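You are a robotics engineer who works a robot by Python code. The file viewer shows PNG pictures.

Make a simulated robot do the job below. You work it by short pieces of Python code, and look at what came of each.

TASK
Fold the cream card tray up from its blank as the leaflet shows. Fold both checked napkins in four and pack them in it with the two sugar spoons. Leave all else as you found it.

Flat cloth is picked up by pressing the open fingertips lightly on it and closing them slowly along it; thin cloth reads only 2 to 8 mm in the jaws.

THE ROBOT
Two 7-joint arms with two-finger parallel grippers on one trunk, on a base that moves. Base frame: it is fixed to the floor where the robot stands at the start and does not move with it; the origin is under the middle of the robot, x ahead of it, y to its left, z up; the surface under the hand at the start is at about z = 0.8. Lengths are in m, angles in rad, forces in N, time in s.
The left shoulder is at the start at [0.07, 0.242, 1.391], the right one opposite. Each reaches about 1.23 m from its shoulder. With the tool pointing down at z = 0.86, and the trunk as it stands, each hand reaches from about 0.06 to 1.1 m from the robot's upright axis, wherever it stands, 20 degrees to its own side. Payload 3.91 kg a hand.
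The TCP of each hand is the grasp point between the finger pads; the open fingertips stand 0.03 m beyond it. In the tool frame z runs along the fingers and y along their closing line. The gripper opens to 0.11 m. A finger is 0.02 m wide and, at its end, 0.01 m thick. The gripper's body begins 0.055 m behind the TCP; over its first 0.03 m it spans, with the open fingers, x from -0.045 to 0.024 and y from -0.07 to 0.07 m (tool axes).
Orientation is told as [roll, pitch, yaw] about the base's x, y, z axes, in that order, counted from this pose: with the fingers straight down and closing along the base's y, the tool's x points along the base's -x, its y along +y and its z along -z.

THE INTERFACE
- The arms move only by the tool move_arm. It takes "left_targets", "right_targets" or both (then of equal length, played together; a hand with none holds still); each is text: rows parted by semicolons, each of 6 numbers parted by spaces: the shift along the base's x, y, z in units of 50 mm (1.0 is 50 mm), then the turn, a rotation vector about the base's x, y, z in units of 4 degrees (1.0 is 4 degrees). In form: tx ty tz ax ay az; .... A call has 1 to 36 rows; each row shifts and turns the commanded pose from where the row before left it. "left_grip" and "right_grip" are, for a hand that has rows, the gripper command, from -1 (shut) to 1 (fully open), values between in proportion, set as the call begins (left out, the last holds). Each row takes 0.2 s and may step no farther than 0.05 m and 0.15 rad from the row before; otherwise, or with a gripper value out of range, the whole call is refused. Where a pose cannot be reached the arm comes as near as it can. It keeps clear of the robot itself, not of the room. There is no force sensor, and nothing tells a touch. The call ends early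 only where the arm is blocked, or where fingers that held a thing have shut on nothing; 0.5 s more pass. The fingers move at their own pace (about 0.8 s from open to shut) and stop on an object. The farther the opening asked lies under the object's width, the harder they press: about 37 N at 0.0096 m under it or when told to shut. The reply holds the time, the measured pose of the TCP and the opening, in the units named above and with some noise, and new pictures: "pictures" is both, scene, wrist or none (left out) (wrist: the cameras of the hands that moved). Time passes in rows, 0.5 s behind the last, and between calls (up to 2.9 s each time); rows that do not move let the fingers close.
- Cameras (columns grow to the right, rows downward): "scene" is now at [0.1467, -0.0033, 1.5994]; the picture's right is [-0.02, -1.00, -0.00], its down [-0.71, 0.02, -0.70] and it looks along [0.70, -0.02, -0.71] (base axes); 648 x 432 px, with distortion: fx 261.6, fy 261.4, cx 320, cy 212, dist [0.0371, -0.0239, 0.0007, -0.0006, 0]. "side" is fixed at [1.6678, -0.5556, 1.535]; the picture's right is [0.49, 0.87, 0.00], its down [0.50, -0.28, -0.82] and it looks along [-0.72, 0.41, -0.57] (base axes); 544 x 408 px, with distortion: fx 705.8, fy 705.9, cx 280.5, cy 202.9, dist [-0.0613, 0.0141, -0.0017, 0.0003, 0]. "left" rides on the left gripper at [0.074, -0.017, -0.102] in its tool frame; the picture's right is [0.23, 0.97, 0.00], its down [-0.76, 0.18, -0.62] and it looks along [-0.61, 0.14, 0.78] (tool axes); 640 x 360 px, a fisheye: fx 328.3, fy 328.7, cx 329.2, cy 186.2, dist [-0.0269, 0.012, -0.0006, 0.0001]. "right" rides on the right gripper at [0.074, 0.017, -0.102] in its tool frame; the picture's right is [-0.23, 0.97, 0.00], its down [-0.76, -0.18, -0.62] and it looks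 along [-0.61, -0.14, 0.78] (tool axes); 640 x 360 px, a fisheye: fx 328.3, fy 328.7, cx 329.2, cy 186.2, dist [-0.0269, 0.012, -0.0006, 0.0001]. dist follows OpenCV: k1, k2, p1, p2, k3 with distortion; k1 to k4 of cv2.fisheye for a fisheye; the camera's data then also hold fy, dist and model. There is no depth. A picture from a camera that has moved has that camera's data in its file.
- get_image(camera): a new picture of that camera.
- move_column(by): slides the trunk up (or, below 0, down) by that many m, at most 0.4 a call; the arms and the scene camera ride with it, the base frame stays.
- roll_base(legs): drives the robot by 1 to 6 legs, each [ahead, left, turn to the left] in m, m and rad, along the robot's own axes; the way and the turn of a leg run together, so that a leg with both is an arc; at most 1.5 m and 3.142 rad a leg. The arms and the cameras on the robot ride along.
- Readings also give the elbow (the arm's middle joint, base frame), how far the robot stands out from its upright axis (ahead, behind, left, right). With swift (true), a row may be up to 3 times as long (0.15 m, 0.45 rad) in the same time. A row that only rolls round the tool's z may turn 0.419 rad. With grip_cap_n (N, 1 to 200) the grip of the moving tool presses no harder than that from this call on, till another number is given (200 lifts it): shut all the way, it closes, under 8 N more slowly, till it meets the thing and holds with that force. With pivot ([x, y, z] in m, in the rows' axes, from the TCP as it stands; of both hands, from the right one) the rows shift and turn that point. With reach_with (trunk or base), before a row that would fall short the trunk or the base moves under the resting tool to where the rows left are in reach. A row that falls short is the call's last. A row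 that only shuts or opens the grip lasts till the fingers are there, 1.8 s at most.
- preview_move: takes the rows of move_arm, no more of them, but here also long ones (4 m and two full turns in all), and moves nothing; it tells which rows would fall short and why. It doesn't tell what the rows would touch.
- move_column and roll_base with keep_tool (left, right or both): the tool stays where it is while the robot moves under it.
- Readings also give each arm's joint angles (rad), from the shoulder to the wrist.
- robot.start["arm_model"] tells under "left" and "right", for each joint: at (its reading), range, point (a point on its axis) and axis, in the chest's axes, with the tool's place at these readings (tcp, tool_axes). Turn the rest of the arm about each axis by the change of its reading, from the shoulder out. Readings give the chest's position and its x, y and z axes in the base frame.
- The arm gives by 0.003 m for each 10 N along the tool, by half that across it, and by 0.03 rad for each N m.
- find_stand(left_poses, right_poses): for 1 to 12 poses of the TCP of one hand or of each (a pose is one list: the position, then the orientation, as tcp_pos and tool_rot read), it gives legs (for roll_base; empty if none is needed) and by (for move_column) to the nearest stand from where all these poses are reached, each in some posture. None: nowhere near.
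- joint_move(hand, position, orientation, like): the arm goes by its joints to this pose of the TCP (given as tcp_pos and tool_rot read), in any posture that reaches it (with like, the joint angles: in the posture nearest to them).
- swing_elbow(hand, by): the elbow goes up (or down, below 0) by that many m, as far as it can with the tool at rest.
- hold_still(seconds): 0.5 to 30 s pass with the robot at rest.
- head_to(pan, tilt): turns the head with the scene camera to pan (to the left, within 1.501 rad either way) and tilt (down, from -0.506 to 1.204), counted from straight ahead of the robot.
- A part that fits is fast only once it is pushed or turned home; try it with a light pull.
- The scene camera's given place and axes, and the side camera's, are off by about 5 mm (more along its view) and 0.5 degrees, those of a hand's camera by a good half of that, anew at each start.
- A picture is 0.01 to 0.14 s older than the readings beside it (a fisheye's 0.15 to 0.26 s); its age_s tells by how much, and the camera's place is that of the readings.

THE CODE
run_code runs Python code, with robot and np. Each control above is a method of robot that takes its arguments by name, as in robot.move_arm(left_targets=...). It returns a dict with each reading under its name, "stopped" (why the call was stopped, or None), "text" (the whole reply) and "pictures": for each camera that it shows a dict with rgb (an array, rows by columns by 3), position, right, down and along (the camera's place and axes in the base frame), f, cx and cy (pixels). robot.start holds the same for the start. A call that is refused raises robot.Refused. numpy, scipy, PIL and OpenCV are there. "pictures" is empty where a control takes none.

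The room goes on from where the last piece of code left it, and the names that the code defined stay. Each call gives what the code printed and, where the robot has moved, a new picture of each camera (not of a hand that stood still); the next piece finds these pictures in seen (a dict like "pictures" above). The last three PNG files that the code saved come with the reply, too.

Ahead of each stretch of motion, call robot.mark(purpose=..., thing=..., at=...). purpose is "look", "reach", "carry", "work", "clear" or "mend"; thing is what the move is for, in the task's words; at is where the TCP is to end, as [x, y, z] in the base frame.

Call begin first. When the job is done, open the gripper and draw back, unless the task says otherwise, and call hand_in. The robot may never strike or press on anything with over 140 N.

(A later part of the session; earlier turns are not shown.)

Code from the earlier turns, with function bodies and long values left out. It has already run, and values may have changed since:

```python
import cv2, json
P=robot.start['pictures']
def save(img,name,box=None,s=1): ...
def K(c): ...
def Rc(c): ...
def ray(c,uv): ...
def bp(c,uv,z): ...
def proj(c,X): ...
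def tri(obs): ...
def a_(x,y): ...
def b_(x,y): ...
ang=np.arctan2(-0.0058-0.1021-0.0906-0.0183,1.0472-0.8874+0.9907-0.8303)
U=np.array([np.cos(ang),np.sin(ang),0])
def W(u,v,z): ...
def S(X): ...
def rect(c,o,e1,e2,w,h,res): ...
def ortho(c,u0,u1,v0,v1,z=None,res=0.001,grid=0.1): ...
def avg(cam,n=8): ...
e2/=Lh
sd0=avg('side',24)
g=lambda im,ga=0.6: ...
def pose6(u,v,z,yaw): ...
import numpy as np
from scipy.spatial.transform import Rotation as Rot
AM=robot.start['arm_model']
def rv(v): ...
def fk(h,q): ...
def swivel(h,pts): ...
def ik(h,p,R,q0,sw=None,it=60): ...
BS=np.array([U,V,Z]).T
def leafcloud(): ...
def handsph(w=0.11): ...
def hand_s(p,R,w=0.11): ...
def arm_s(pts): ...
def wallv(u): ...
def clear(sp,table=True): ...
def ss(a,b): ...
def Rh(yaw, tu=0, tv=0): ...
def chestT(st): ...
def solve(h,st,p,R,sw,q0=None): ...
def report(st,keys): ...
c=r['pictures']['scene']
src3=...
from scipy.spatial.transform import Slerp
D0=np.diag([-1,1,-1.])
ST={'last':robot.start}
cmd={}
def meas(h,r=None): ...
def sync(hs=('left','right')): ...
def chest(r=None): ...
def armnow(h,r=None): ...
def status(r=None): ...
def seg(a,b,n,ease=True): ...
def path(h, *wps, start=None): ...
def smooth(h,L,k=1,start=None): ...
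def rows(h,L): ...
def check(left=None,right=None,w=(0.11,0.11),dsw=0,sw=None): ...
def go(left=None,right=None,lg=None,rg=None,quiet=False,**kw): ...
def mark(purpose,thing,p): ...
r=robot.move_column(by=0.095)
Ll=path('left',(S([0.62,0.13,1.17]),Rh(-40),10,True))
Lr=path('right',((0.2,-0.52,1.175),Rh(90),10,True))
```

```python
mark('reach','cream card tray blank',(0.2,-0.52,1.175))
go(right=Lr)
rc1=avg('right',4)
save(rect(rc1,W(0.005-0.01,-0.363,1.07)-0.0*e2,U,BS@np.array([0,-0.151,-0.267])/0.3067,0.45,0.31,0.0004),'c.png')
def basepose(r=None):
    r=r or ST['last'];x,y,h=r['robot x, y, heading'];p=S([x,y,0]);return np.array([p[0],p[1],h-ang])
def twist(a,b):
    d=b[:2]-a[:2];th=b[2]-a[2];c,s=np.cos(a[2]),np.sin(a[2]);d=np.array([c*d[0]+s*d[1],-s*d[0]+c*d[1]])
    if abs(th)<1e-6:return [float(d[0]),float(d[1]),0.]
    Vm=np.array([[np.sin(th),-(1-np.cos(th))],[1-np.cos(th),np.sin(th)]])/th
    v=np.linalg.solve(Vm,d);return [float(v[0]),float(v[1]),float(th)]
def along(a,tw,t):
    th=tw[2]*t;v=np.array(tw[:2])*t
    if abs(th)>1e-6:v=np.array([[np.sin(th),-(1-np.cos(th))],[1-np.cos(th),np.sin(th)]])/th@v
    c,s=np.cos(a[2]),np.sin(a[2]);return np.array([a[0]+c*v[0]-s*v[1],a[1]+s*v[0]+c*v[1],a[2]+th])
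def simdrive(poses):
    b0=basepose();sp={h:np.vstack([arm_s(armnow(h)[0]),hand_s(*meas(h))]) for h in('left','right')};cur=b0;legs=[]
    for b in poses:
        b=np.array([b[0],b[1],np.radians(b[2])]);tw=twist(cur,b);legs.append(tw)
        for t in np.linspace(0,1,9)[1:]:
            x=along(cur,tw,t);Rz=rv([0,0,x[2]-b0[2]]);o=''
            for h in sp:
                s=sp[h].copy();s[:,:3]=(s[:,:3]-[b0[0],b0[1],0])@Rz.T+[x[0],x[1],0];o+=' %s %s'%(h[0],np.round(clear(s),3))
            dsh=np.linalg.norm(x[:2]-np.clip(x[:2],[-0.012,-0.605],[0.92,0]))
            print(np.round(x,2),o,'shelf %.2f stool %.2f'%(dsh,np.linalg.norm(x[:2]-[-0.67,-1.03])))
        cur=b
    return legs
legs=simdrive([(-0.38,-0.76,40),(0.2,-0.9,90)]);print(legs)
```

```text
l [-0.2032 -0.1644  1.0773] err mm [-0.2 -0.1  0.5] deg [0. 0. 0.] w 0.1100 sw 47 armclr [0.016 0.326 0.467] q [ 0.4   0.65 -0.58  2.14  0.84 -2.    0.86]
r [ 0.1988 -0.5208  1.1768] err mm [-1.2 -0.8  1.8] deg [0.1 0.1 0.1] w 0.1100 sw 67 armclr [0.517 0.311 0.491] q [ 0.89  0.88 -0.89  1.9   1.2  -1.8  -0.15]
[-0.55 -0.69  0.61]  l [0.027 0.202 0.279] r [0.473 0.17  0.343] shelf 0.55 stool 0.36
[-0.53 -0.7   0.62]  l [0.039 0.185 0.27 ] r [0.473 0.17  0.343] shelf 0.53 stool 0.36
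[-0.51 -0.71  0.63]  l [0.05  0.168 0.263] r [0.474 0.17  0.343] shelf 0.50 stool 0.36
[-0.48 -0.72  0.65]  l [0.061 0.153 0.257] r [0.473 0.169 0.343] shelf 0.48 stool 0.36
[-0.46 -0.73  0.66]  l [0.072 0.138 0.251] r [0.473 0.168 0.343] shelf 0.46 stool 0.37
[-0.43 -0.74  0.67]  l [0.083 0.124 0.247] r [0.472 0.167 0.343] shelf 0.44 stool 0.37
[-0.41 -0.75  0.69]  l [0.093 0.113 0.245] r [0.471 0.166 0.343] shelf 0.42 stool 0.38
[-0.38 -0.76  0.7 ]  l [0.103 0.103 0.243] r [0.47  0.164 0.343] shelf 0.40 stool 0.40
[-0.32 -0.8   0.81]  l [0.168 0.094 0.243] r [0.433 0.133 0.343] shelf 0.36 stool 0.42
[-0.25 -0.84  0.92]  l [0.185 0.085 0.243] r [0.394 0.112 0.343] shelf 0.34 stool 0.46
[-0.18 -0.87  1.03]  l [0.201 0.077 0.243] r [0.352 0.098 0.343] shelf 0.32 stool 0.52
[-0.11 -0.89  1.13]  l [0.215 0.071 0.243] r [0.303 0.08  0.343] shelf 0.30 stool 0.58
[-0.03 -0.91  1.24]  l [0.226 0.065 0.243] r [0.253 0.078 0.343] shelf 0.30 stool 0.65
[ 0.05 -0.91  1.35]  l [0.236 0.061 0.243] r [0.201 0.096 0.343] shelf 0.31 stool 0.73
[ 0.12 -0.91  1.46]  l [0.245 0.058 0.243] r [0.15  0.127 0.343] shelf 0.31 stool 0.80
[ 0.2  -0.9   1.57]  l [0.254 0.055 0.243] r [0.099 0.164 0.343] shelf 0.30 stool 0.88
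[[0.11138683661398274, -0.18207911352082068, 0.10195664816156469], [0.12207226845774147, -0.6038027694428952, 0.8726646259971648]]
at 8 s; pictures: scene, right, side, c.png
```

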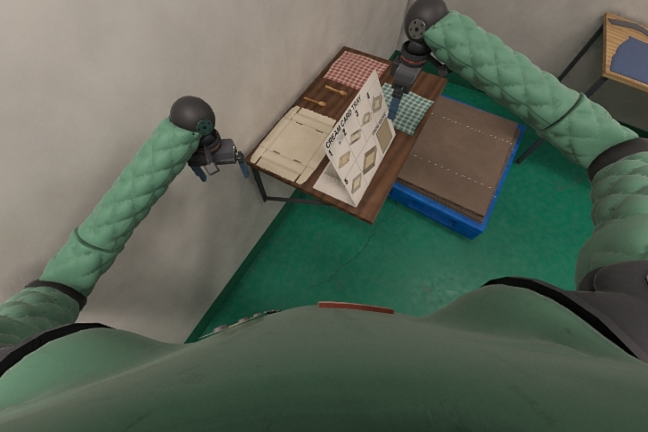

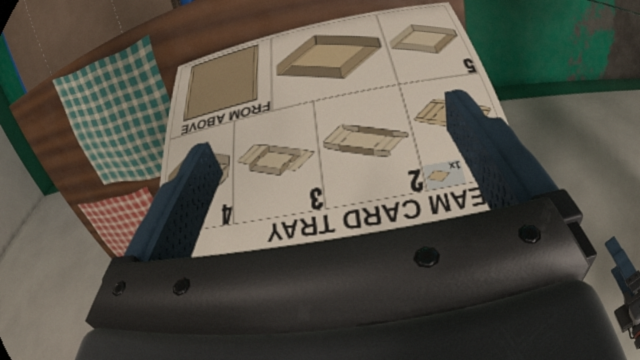

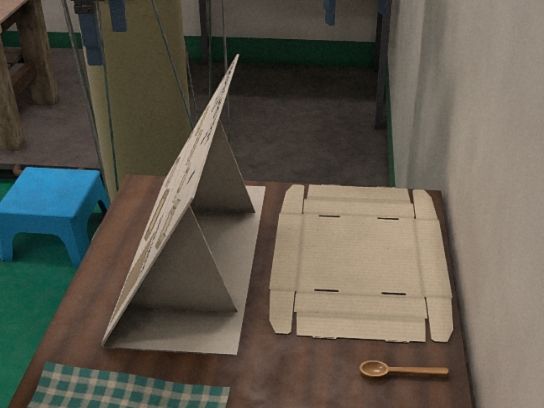

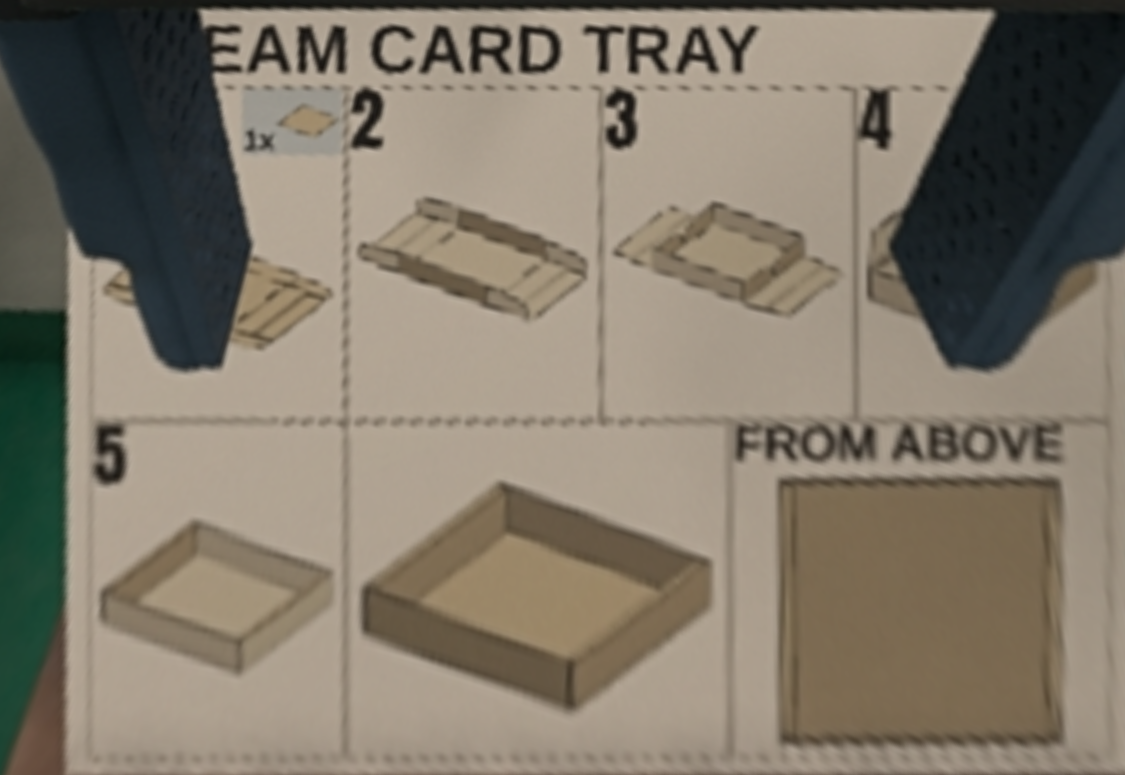

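```python
mark('reach','cream card tray blank',(0.4,-0.3,1.175))
l2=[x*0.375 for x in legs[1]]
r=robot.roll_base(legs=[legs[0],l2]);ST['last']=r;sync();status(r);print(basepose(),r['text'][:300])
```

```text
l [-0.0517 -0.247   1.0773] err mm [0. 0. 0.] deg [0. 0. 0.] w 0.1100 sw 47 armclr [0.223 0.19  0.403] q [ 0.4   0.65 -0.58  2.14  0.84 -2.    0.86]
r [ 0.4617 -0.4044  1.1765] err mm [0. 0. 0.] deg [0. 0. 0.] w 0.1100 sw 67 armclr [0.398 0.263 0.462] q [ 0.89  0.88 -0.89  1.9   1.2  -1.8  -0.15]
[-0.1824 -0.8773  1.0242] clock: 12.1
left_tcp_pos: [0.6823, 0.0633, 1.0773]
left_tool_rot: [0.002, 0.003, 0.428]
left_gripper_width: 0.11
left_joint angles: [0.4, 0.648, -0.579, 2.14, 0.836, -1.995, 0.864]
left_elbow: [0.24, 0.233, 1.088]
right_tcp_pos: [1.0192, -0.3549, 1.1765]
right_tool_rot: [0.003, -0.004, 1.403]
right_
at 12 s; pictures: scene, right, left, side
```

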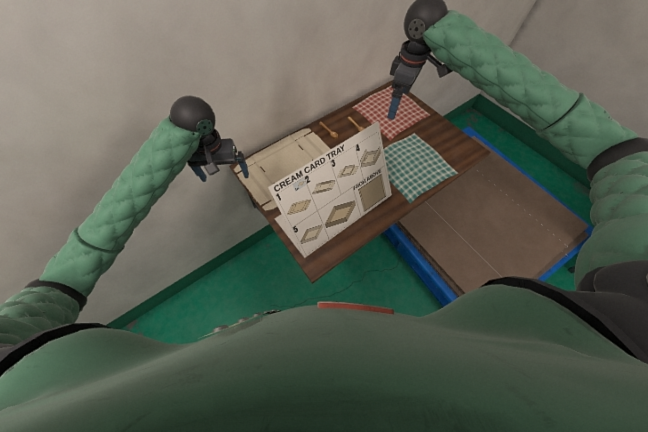

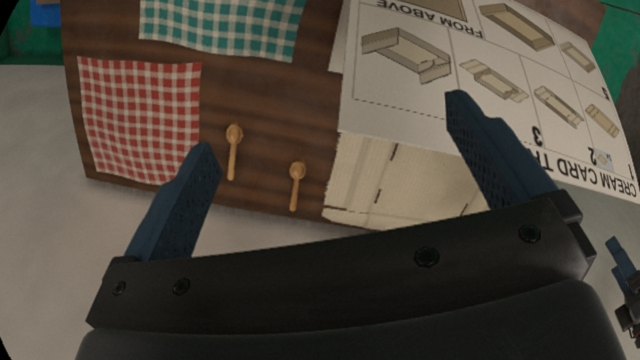

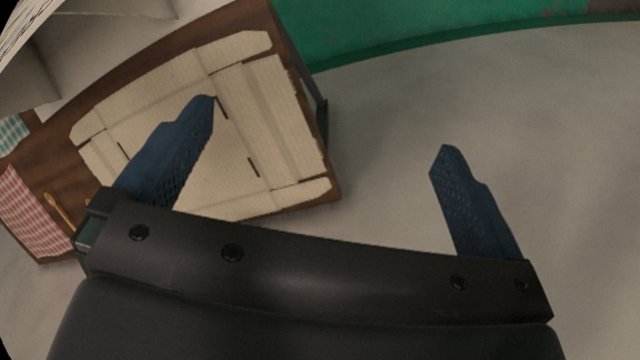

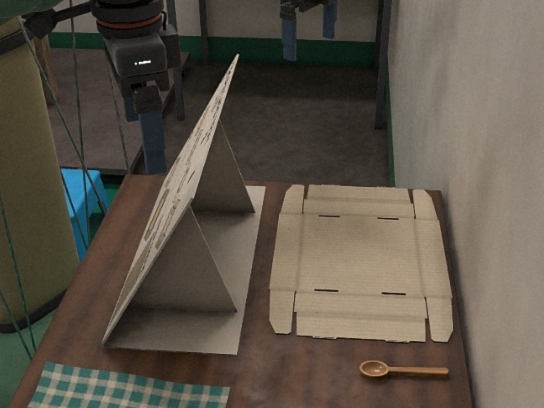

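```python
rc2=avg('right',4);lc2=avg('left',4);sc2=avg('scene',4)
mark('reach','cream card tray blank',(0.39,-0.16,1.175))
tw=twist(basepose(),np.array([0.2,-0.885,np.pi/2]));print(tw)
r=robot.roll_base(legs=[tw]);ST['last']=r;sync();status(r);print(basepose(),r['stands out'])
save(ortho(rc2,0.25,0.95,-0.45,0.05,res=0.0007,grid=0.05),'a.png')
save(ortho(lc2,-0.05,0.55,-0.4,0.05,res=0.0006,grid=0.05),'b.png')
```

```text
[0.09701788818156826, -0.37492519583122014, 0.5466212741587295]
l [-0.0185 -0.2773  1.0772] err mm [0. 0. 0.] deg [0. 0. 0.] w 0.1100 sw 47 armclr [0.269 0.142 0.362] q [ 0.4   0.65 -0.58  2.14  0.84 -2.    0.86]
r [ 0.5016 -0.144   1.1766] err mm [0. 0. 0.] deg [0. 0. 0.] w 0.1100 sw 67 armclr [0.13  0.286 0.395] q [ 0.89  0.88 -0.89  1.9   1.2  -1.8  -0.15]
[ 0.1973 -0.8827  1.5742] [0.8, 0.27, 0.65, 0.74]
at 15 s; pictures: scene, right, left, side, a.png, b.png
```

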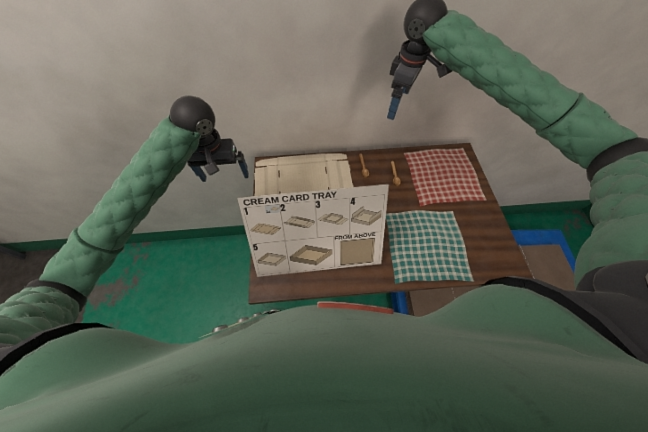

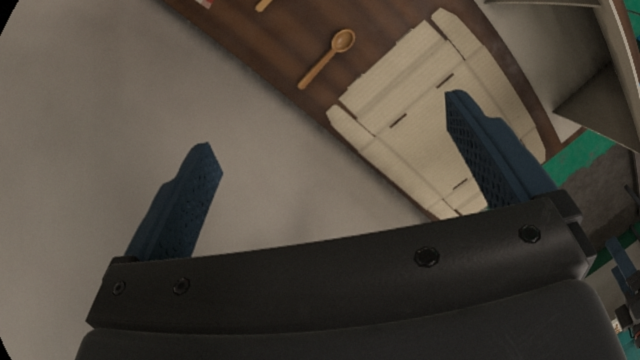

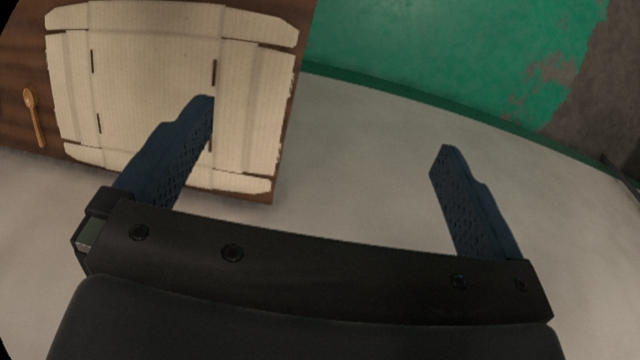

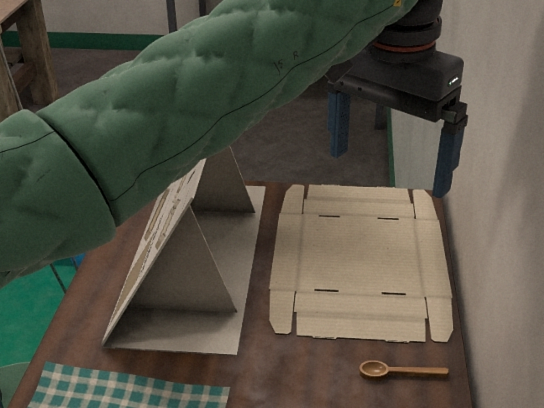

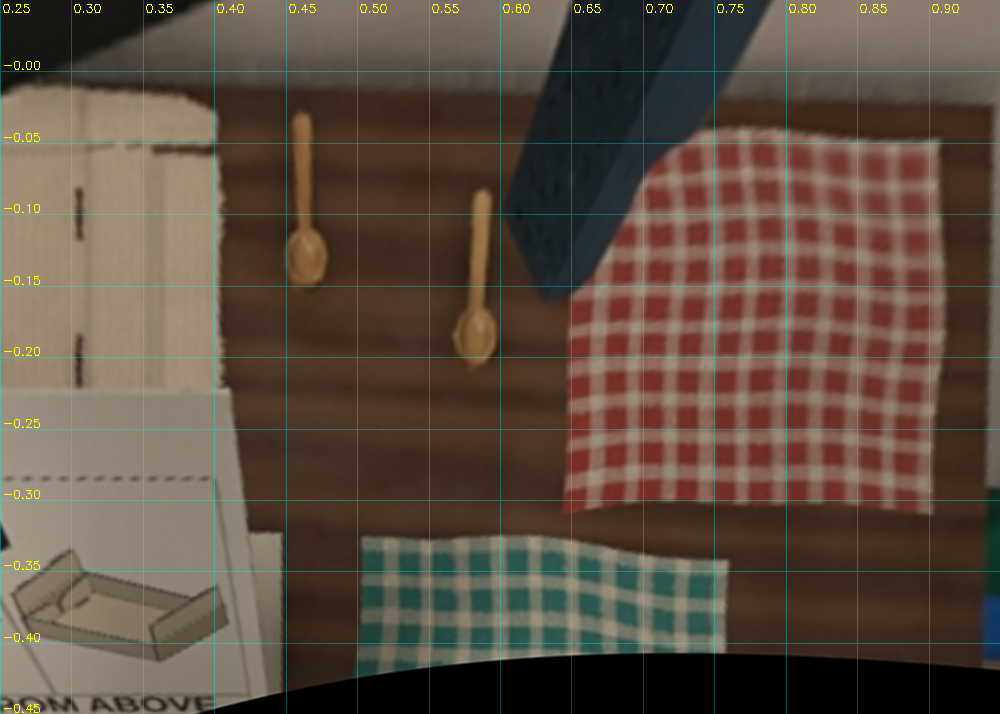

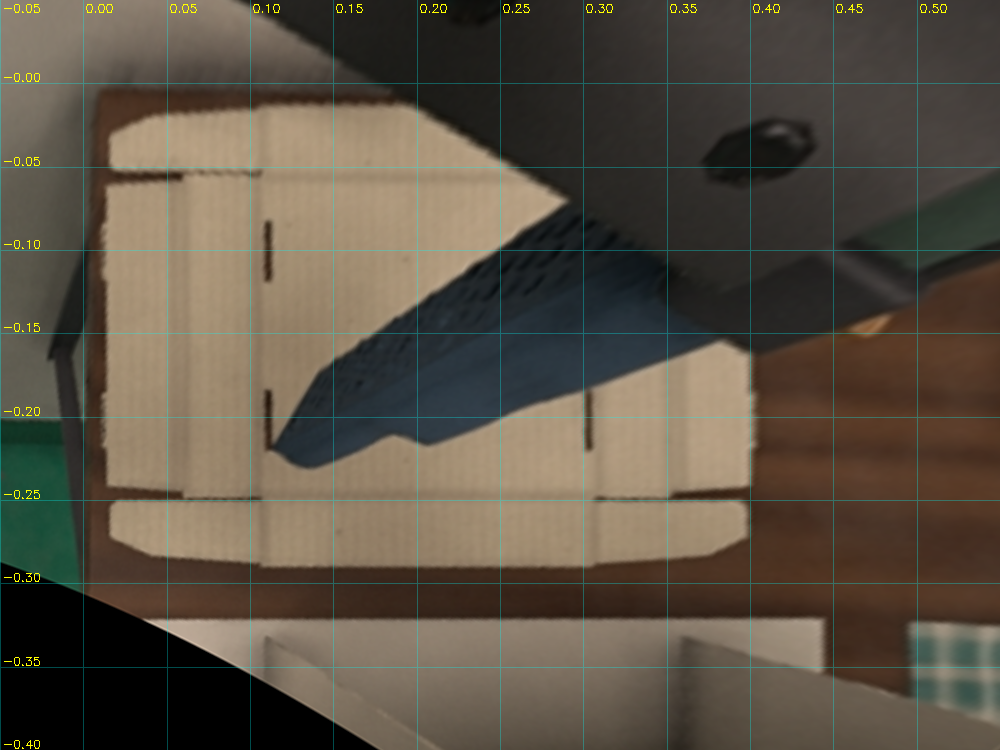

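```python
views={'left':[avg('left',5)],'right':[avg('right',5)],'scene':[avg('scene',8)]}
def elbow_dz(h,sw):
    c,Rc_=chest();p,R=meas(h);q=np.array(ST['last'][h+'_joint angles']);pts0,s0=armnow(h)
    for s in np.linspace(s0,sw,6): q,e=ik(h,Rc_.T@(p-c),Rc_.T@R,q,np.radians(s))
    pts=fk(h,q)[2]@Rc_.T+c;print(h,q,e,pts[3]);return pts[3][2]-pts0[3][2]
dl=elbow_dz('left',105);dr=elbow_dz('right',105);print(dl,dr)
mark('reach','cream card tray blank',cmd['left'][0])
r=robot.swing_elbow(hand='left',by=float(dl));status(r)
mark('reach','cream card tray blank',cmd['right'][0])
r=robot.swing_elbow(hand='right',by=float(dr));status(r);print(r['text'])
```

```text
left [ 1.5642  0.8947 -2.0293  2.1161  1.3144 -1.1827  1.2737] 6.83073711513437e-07 [-0.4456 -0.4452  1.466 ]
right [ 1.7187  0.9357 -1.9913  1.8674  1.5716 -1.2559 -0.0633] 6.7357416157669e-05 [ 0.8557 -0.4633  1.5204]
0.37757118143816726 0.2502358943444145
l [-0.0196 -0.2771  1.0776] err mm [-1.1  0.1  0.4] deg [ 0.1  0.  -0. ] w 0.1100 sw 104 armclr [0.259 0.187 0.439] q [ 1.54  0.92 -2.    2.14  1.29 -1.2   1.28]
r [ 0.5003 -0.1443  1.1773] err mm [-1.3 -0.3  0.7] deg [ 0.1 -0.1  0.1] w 0.1100 sw 67 armclr [0.13  0.287 0.397] q [ 0.89  0.88 -0.89  1.9   1.2  -1.8  -0.15]
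l [-0.0195 -0.2774  1.0774] err mm [-1.  -0.2  0.2] deg [0. 0. 0.] w 0.1100 sw 104 armclr [0.259 0.187 0.439] q [ 1.55  0.91 -2.01  2.14  1.3  -1.2   1.29]
r [ 0.5    -0.1444  1.1773] err mm [-1.6 -0.3  0.7] deg [ 0.1 -0.1 -0. ] w 0.1100 sw 104 armclr [0.128 0.331 0.536] q [ 1.72  0.95 -1.98  1.9   1.56 -1.26 -0.04]
clock: 22.0
left_tcp_pos: [0.6919, 0.02, 1.0774]
left_tool_rot: [0.002, 0.002, 0.976]
left_gripper_width: 0.11
left_joint angles: [1.553, 0.913, -2.009, 2.143, 1.297, -1.201, 1.286]
left_elbow: [0.234, 0.117, 1.463]
right_tcp_pos: [1.1967, -0.1611, 1.1773]
right_tool_rot: [0.002, -0.002, 1.951]
right_gripper_width: 0.11
right_joint angles: [1.724, 0.951, -1.984, 1.901, 1.557, -1.262, -0.044]
right_elbow: [1.311, -0.634, 1.523]
trunk travel left (down, up): [-0.93, 0.01]
robot x, y, heading: [0.5319, -0.6028, 0.979]
stands out: [0.8, 0.27, 0.74, 0.76]
chest position: [0.5407, -0.5901, 1.4843]
chest axes: [[0.5609, 0.8278, -0.0092], [-0.8278, 0.561, 0.0004], [0.0054, 0.0074, 1.0]]
head pan, tilt: [-0.101, 1.08]
at 22 s; pictures: scene, side
```

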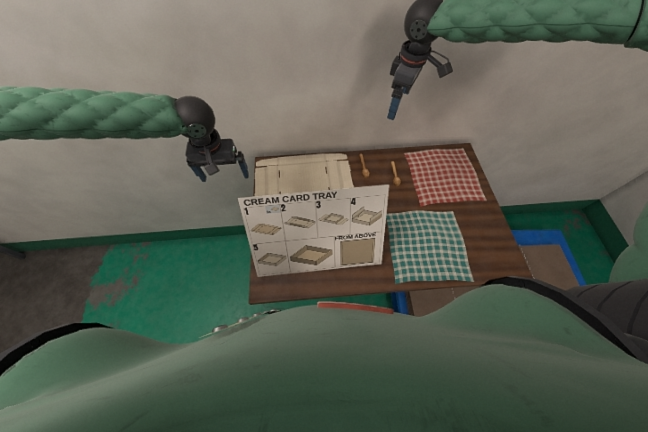

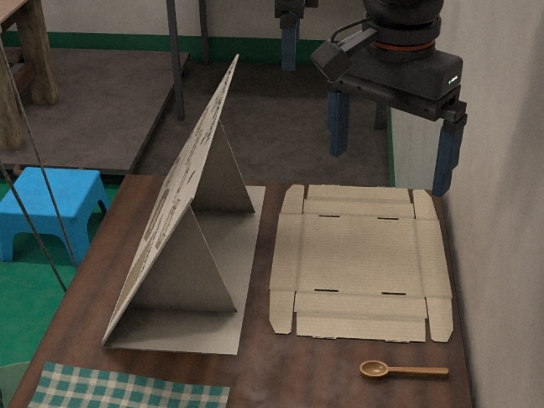

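```python
Ll=path('left',((0.09,-0.20,0.97),Rh(0,-8),12,True))
Lr=path('right',((0.34,-0.15,0.97),Rh(180,15),12,True))
check(Ll,Lr);check(Ll,Lr,dsw=-30)
mark('reach','cream card tray blank',(0.34,-0.15,0.97))
go(Ll,Lr)
views['left'].append(avg('left',5));views['right'].append(avg('right',5))
save(ortho(views['left'][-1],-0.02,0.43,-0.34,0.02,z=0.805,res=0.0004,grid=0.05),'a.png')
save(ortho(views['right'][-1],-0.02,0.43,-0.34,0.02,z=0.805,res=0.0004,grid=0.05),'b.png')
```

```text
l arm w/l/t [0.171 0.137 0.326] hand [0.132 0.065 0.136] ikerr 0.0000 jmargin 0.41 (j4)
r arm w/l/t [0.118 0.166 0.322] hand [0.076 0.142 0.137] ikerr 0.0000 jmargin 0.59 (j3)
hand-hand 0.187
l arm w/l/t [0.178 0.101 0.314] hand [0.132 0.065 0.136] ikerr 0.0000 jmargin 0.38 (j6)
r arm w/l/t [0.121 0.121 0.31 ] hand [0.076 0.142 0.137] ikerr 0.0000 jmargin 0.34 (j6)
hand-hand 0.187
Traceback (most recent call last):
  File "code18", line 6, in <module>
    go(Ll,Lr)
    ~~^^^^^^^
Refused: row 5 steps farther than a row can; nothing moved
at 22 s; pictures: scene, side
```

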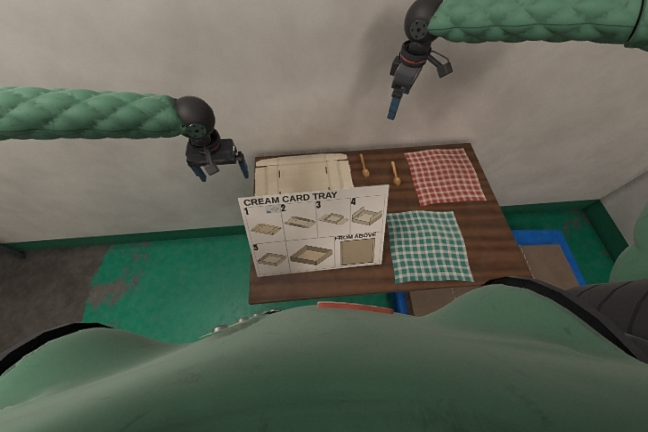

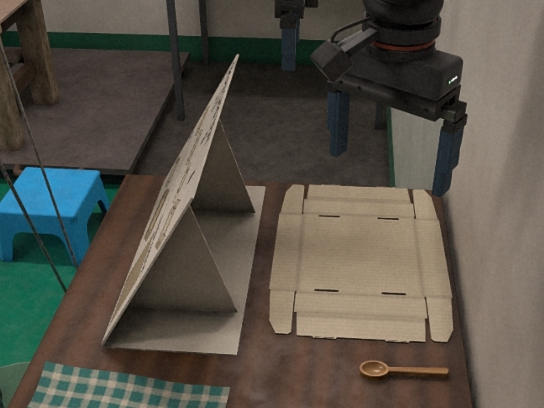

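```python
Ll=path('left',((0.09,-0.20,0.97),Rh(0,-8),15,True))
Lr=path('right',((0.34,-0.15,0.97),Rh(180,15),15,True))
go(Ll,Lr)
views['left'].append(avg('left',5));views['right'].append(avg('right',5))
save(ortho(views['left'][-1],-0.02,0.43,-0.34,0.02,z=0.805,res=0.0005,grid=0.05),'a.png')
save(ortho(views['right'][-1],-0.02,0.43,-0.34,0.02,z=0.805,res=0.0005,grid=0.05),'b.png')
```

```text
l [ 0.0885 -0.2012  0.9714] err mm [-1.5 -1.2  1.4] deg [ 0.1 -0.  -0.1] w 0.1100 sw 109 armclr [0.179 0.138 0.336] q [ 1.48  0.64 -2.09  1.85  1.34 -0.91 -0.28]
r [ 0.3395 -0.1496  0.9703] err mm [-0.5  0.4  0.3] deg [0.1 0.2 0.2] w 0.1100 sw 105 armclr [0.127 0.166 0.329] q [ 1.4   0.71 -1.97  1.74  1.48 -0.86 -0.54]
at 26 s; pictures: scene, right, left, side, a.png, b.png
```

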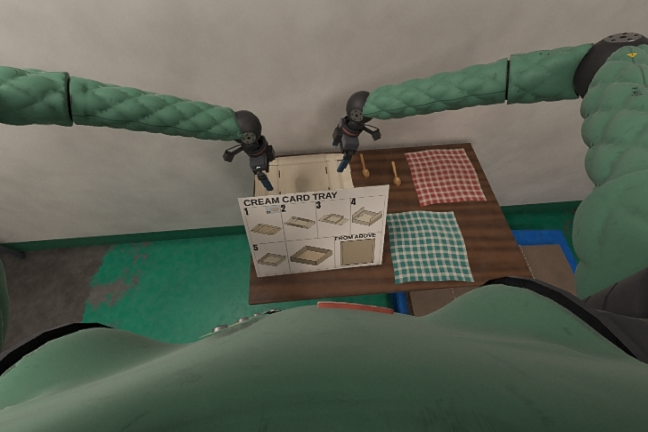

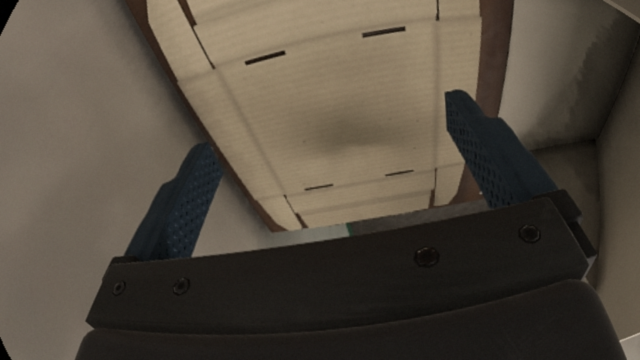

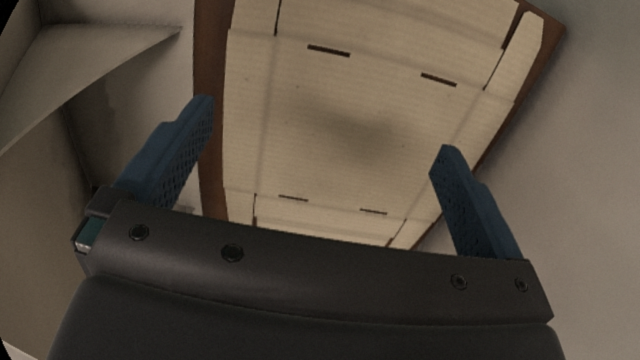

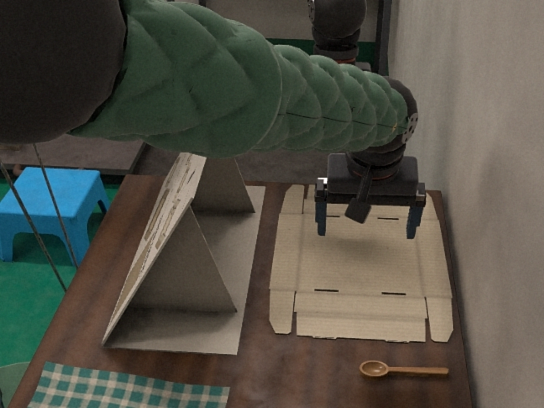

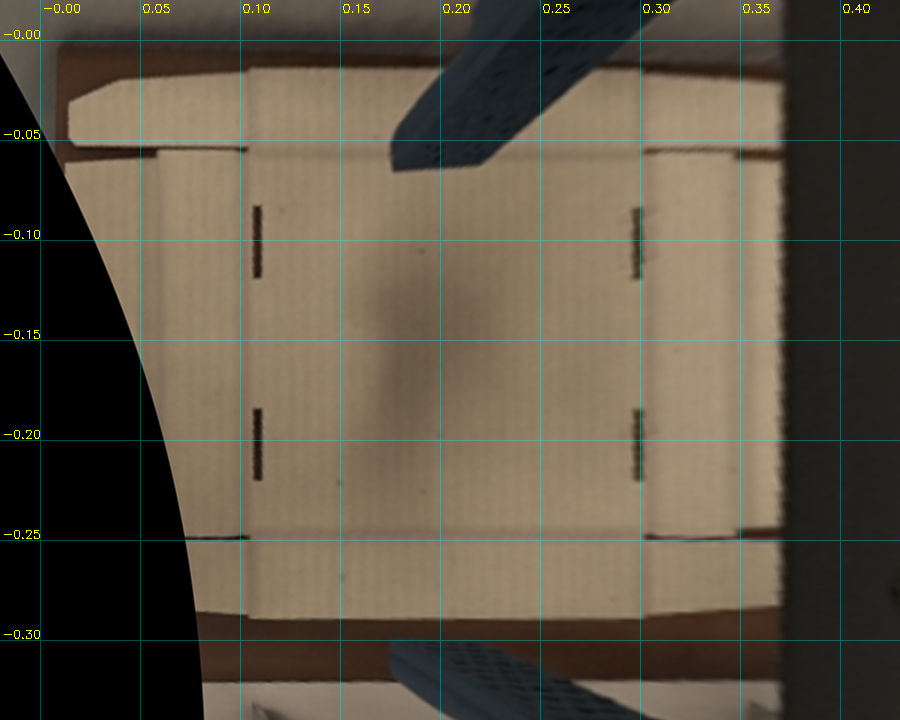

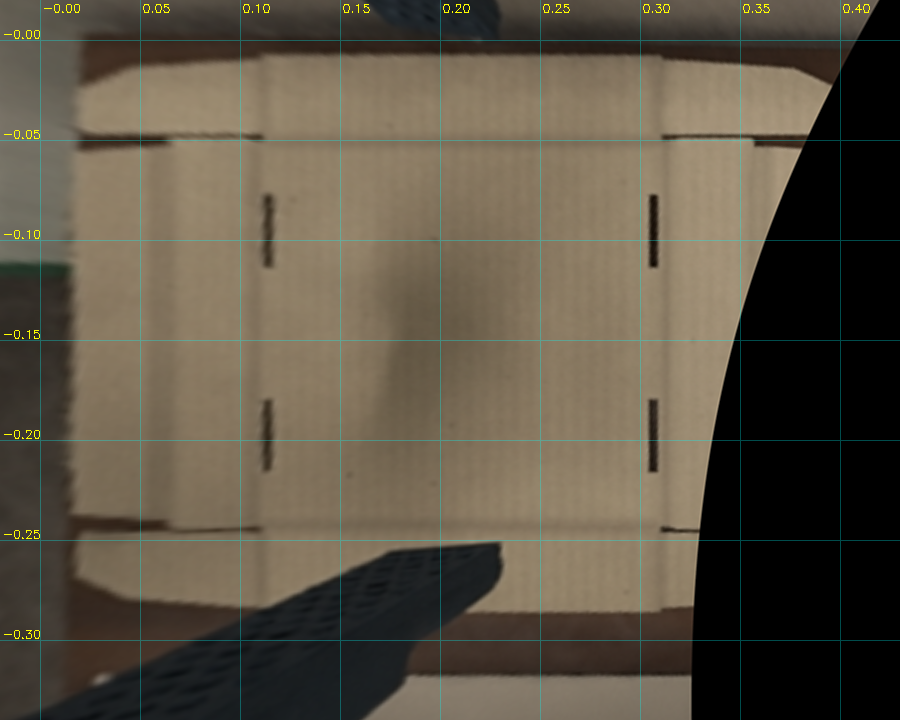

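```python
def avg(cam,n=5):
    L=[robot.get_image(camera=cam)['pictures'][cam] for i in range(n)]
    c=dict(L[-1]);c['rgb']=np.mean([l['rgb'].astype(float) for l in L],0).round().astype(np.uint8)
    for k in('position','right','down','along'):c[k]=np.mean([l[k] for l in L],0)
    return c
print(robot.get_image(camera='left')['pictures']['left']['position'],robot.get_image(camera='left')['pictures']['left']['position'])
# nominal mounts from start
MT={}
for h in('left','right'):
    c=P[h];p=np.array(robot.start[h+'_tcp_pos']);R=Rot.from_euler('xyz',robot.start[h+'_tool_rot']).as_matrix()@D0
    print(h,R.T@(c['position']-p),Rc(c)@R)
    c=views[h][-1];p,R=meas(h);p=W(*p);R=BS@R
    print(h,R.T@(c['position']-p),Rc(c)@R)
    MT[h]=dict(c,position=R.T@(c['position']-p),right=(Rc(c)@R)[0],down=(Rc(c)@R)[1],along=(Rc(c)@R)[2])
    print(proj(MT[h],[[0.01,-0.055,0.03],[-0.01,-0.055,0.03],[0.01,0.055,0.03],[-0.01,0.055,0.03]]))
def slot(c,u,v,z=0.805,du=0.018,dv=0.03):
    res=0.00025;im=ortho(c,u-du,u+du,v-dv,v+dv,z=z,res=res,grid=0).astype(float)[...,0]
    bg=np.percentile(im,70);d=np.clip((bg-im)/bg,0,1);m=(d>0.5*d.max()).astype(np.uint8)
    n,lab,stt,cen=cv2.connectedComponentsWithStats(m);k=1+np.argmax(stt[1:,4]);mm=cv2.dilate((lab==k).astype(np.uint8),np.ones((7,7)))*np.clip(d-0.25*d.max(),0,1)
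    ys,xs=np.mgrid[:im.shape[0],:im.shape[1]];x=(mm*xs).sum()/mm.sum();y=(mm*ys).sum()/mm.sum()
    pt=np.array([u-du+x*res,v+dv-y*res,z]);return pt,proj(c,W(*pt)),stt[k,2:4]*res
SL=[(0.11,-0.1),(0.11,-0.2),(0.302,-0.1),(0.302,-0.2)]
for nm,c,off in[('l0',views['left'][0],0),('l1',views['left'][1],0),('r0',views['right'][0],0),('r1',views['right'][1],0),('sd',sd0,-0.013),('lc2',lc2,0),('rc2',rc2,0)]:
    for u,v in SL:
        pt,uv,sz=slot(c,u+off,v);print(nm,pt,np.round(uv,1),sz)
```

```text
[0.7426 0.0572 1.0634] [0.7426 0.0572 1.0634]
left [ 0.073  -0.0171 -0.1034] [[ 0.2273  0.9738  0.0011]
 [-0.7607  0.1782 -0.6242]
 [-0.608   0.141   0.7813]]
left [ 0.0732 -0.017  -0.1033] [[ 0.2273  0.9738 -0.0006]
 [-0.7611  0.1772 -0.6239]
 [-0.6075  0.1423  0.7815]]
[[215.0167  93.319 ]
 [212.9135 130.9391]
 [442.8165 140.63  ]
 [427.6134 172.5554]]
right [ 0.0736  0.0172 -0.1029] [[-0.2269  0.9739 -0.0002]
 [-0.7611 -0.1774 -0.6239]
 [-0.6076 -0.1414  0.7815]]
right [ 0.0735  0.0169 -0.103 ] [[-0.2271  0.9739 -0.0003]
 [-0.7613 -0.1777 -0.6235]
 [-0.6073 -0.1414  0.7818]]
[[215.5312 141.6418]
 [230.7585 173.5425]
 [443.4685  94.2989]
 [445.5376 131.889 ]]
l0 [ 0.1188 -0.1079  0.805 ] [204.  135.4] [0.0208 0.06  ]
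l0 [ 0.1097 -0.2017  0.805 ] [213.8  72.6] [0.0053 0.036 ]
l0 [ 0.3016 -0.0995  0.805 ] [ 98.6 123.5] [0.005  0.0355]
l0 [ 0.3018 -0.2012  0.805 ] [91.6 61. ] [0.0047 0.0355]
l1 [ 0.1085 -0.1008  0.805 ] [438.7  79.5] [0.0043 0.036 ]
l1 [ 0.1086 -0.202   0.805 ] [328.5  50.4] [0.0045 0.036 ]
l1 [ 0.2986 -0.1015  0.805 ] [373.2 211.3] [0.0057 0.0358]
l1 [ 0.299  -0.2019  0.805 ] [293.3 197.9] [0.0055 0.0355]
r0 [ 0.1118 -0.1048  0.805 ] [461.9 182. ] [0.0035 0.0218]
r0 [ 0.113  -0.1761  0.805 ] [490. 160.] [0.036  0.0132]
r0 [ 0.3062 -0.099   0.805 ] [397.5 120.3] [0.0053 0.0353]
r0 [ 0.3059 -0.2024  0.805 ] [444.9  80.1] [0.004  0.0343]
r1 [ 0.1138 -0.0951  0.805 ] [318.3 186.9] [0.0063 0.0362]
r1 [ 0.1134 -0.1977  0.805 ] [399.2 172.6] [0.0055 0.0353]
r1 [ 0.3065 -0.0956  0.805 ] [264.6  57.3] [0.0043 0.0362]
r1 [ 0.3064 -0.1981  0.805 ] [384.   31.3] [0.0045 0.0362]
sd [ 0.0926 -0.0974  0.805 ] [388.3 218.2] [0.0057 0.0367]
sd [ 0.0932 -0.2016  0.805 ] [329.3 215.7] [0.0057 0.0367]
sd [ 0.2899 -0.0986  0.805 ] [393.3 293.3] [0.005  0.0367]
sd [ 0.2903 -0.2015  0.805 ] [326.3 290. ] [0.0047 0.037 ]
lc2 [ 0.1096 -0.102   0.805 ] [253.3 166.9] [0.0053 0.036 ]
lc2 [ 0.1191 -0.2111  0.805 ] [212.2 104. ] [0.0205 0.0452]
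lc2 [ 0.3118 -0.097   0.805 ] [153.8 201.7] [0.0145 0.013 ]
lc2 [ 0.2993 -0.1811  0.805 ] [131.  161.3] [0.036  0.0505]
rc2 [ 0.1055 -0.077   0.805 ] [460.9 217.6] [0.036 0.02 ]
rc2 [ 0.1159 -0.2054  0.805 ] [483.6 169.4] [0.0105 0.0132]
rc2 [ 0.306  -0.1009  0.805 ] [377.1 196. ] [0.0055 0.036 ]
rc2 [ 0.3058 -0.2045  0.805 ] [393.9 151.2] [0.0057 0.036 ]
at 26 s; pictures: none, as the robot has not moved
```

```python
from scipy.optimize import least_squares
PAD=np.array([[0.01,-0.055,0.03],[-0.01,-0.055,0.03],[0.01,0.055,0.03],[-0.01,0.055,0.03]])
padobs={'left':np.array([(213.2,96.3),(212.3,132.9),(442.5,144.1),(428.5,173.4)]),'right':np.array([(206.9,141.6),(222.3,172.9),(444.7,92.1),(447.2,129.2)])}
def adj(c,d):
    R=Rc(c);R2=rv(d[3:6]).T@R
    return dict(c,position=np.array(c['position'])+d[:3]@R,right=R2[0],down=R2[1],along=R2[2])
# blank features (blank frame, up to scale unknown) : slots
OBS=[]
def addslots(cam,c,idx,cen=(0.206,-0.15),z=0.805):
    for i in idx:
        sx,sy=[(-1,1),(-1,-1),(1,1),(1,-1)][i]
        OBS.append((cam,c,i,slot(c,cen[0]+sx*0.096,cen[1]+sy*0.051,z)[1]))
addslots('left',views['left'][0],[1,2,3]);addslots('left',views['left'][1],range(4))
addslots('right',views['right'][0],[2,3]);addslots('right',views['right'][1],range(4));addslots('side',sd0,range(4),cen=(0.192,-0.15))
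sd1=avg('side',6)
save(g(sd1['rgb']),'a.png',(300,180,440,260),9)
p,R=meas('right');print(proj(sd1,W(*p)+PAD@(BS@R).T))
def slotpos(x,i):
    sx,sy=[(-1,1),(-1,-1),(1,1),(1,-1)][i];cu,cv_,th,z,a,b=x[18:24]
    q=rv([0,0,th])@np.array([sx*a,sy*b,0]);return W(cu+q[0],cv_+q[1],z)
EX=[]
def resid(x):
    D={'left':x[:6],'right':x[6:12],'side':x[12:18]};r=[]
    for cam,c,i,uv in OBS: r+=list((proj(adj(c,D[cam]),slotpos(x,i))-uv)/0.6)
    for cam,c,X,uv,s in EX: r+=list((proj(adj(c,D[cam]),X)-uv)/s)
    for h in('left','right'):
        r+=list(((proj(adj(MT[h],D[h]),PAD)-padobs[h])/1.0).ravel());r+=list(D[h]/np.array([.003,.003,.004,.006,.006,.006]))
    r+=list(D['side']/np.array([.008,.008,.01,.01,.01,.01]))
    return np.array(r)
x0=np.r_[np.zeros(18),0.206,-0.15,0,0.805,0.096,0.051]
sol=least_squares(resid,x0,x_scale=0.001);x=sol.x
print(x[:6],x[6:12],x[12:18],x[18:],sep='\n');print(np.round(sol.fun,1));print(np.sqrt(np.diag(np.linalg.inv(sol.jac.T@sol.jac)))[18:])
```

```text
[[407.2441 245.4466]
 [406.657  233.8813]
 [326.7938 241.8854]
 [327.2482 230.4292]]
[-0.0005 -0.0016  0.0001 -0.0032  0.005   0.0006]
[ 0.0012 -0.0009  0.007  -0.0029  0.006   0.0016]
[ 0.0028  0.0012  0.0047 -0.0083 -0.0018 -0.0005]
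[ 0.2048 -0.1495  0.0016  0.8022  0.0961  0.0511]
[-0.3  0.4 -0.3  0.2 -0.2  0.1  0.7  0.1  0.7 -0.2  0.7  0.  -0.1 -0.1 -0.6  0.3 -1.5  0.7  0.9 -0.2  0.7 -0.8  0.8  0.   1.2 -0.3 -0.5  0.4  0.1
  0.1  0.3 -0.   0.1 -0.4  0.8 -0.6 -0.4  0.4 -0.3 -1.2 -1.6  1.2 -0.2 -0.5  0.  -0.5  0.8  0.1 -0.7 -0.6  0.1  1.2 -0.4 -1.2 -0.9  1.1  0.4 -0.3
  1.7 -0.5  1.   0.3  0.3  0.1  0.5 -0.8 -0.2 -0.1]
[0.0005 0.0004 0.0025 0.0008 0.0003 0.0002]
at 26 s; pictures: a.png
```

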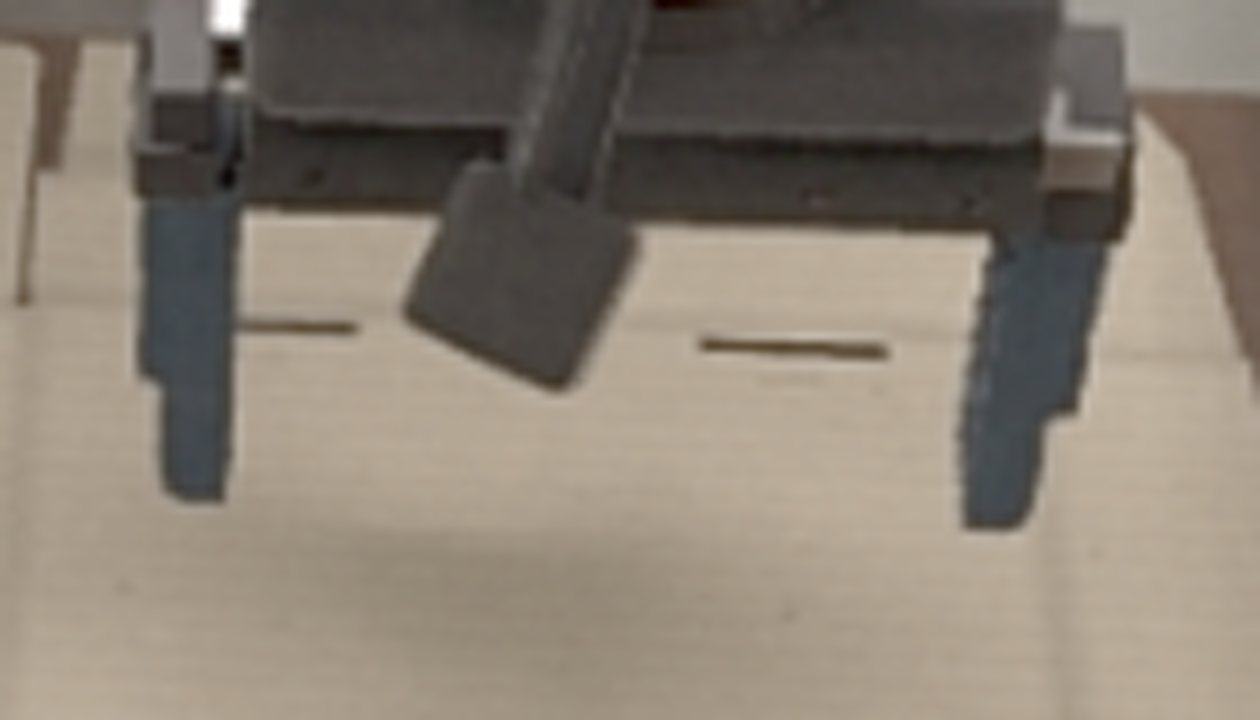

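```python
p,R=meas('right');Xp=W(*p)+PAD@(BS@R).T
EX=[('side',sd1,Xp[0],np.array([406.8,238.1]),0.6),('side',sd1,Xp[2],np.array([324.3,235.0]),0.6)]
sol=least_squares(resid,x0,x_scale=0.001);x=sol.x
print(x[:6],x[6:12],x[12:18],x[18:],sep='\n');print(np.round(sol.fun,1))
CAL={'left':x[:6],'right':x[6:12],'side':x[12:18],'scene':np.zeros(6)}
def cam(name,n=4): return adj(avg(name,n),CAL[name])
zc=x[21]
l1=adj(views['left'][1],CAL['left']);r1=adj(views['right'][1],CAL['right'])
save(g(ortho(l1,0.0,0.16,-0.33,0.01,z=zc,res=0.0003,grid=0.01),0.7),'a.png')
save(g(ortho(r1,0.25,0.41,-0.33,0.01,z=zc,res=0.0003,grid=0.01),0.7),'b.png')
save(ortho(adj(sd0,CAL['side']),-0.02,0.48,-0.34,0.02,z=zc,res=0.0004,grid=0.05),'c.png')
```

```text
[-0.0005 -0.0016  0.0001 -0.0031  0.0052  0.0004]
[ 0.0012 -0.0009  0.007  -0.0029  0.0057  0.0014]
[ 0.0089  0.0045  0.0097 -0.0055 -0.0061  0.0034]
[ 0.2048 -0.1494  0.0018  0.8021  0.0961  0.051 ]
[-0.4  0.5 -0.3  0.1 -0.2  0.1  0.7  0.1  0.9 -0.2  0.7 -0.   0.  -0.2 -0.5  0.4 -1.5  0.8  0.9 -0.3  0.7 -0.8  0.8  0.   1.  -0.3 -0.4  0.  -0.2
  0.1  0.3 -0.1 -0.5 -0.1 -0.6  0.3  1.3 -0.1  0.7 -0.7 -0.4  0.3 -0.3 -1.2 -1.6  1.3 -0.2 -0.5  0.  -0.5  0.9  0.1 -0.7 -0.6  0.2  1.2 -0.4 -1.2
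 -0.8  1.1  0.4 -0.3  1.8 -0.5  1.   0.2  1.1  0.6  1.  -0.5 -0.6  0.3]
at 26 s; pictures: a.png, b.png, c.png
```

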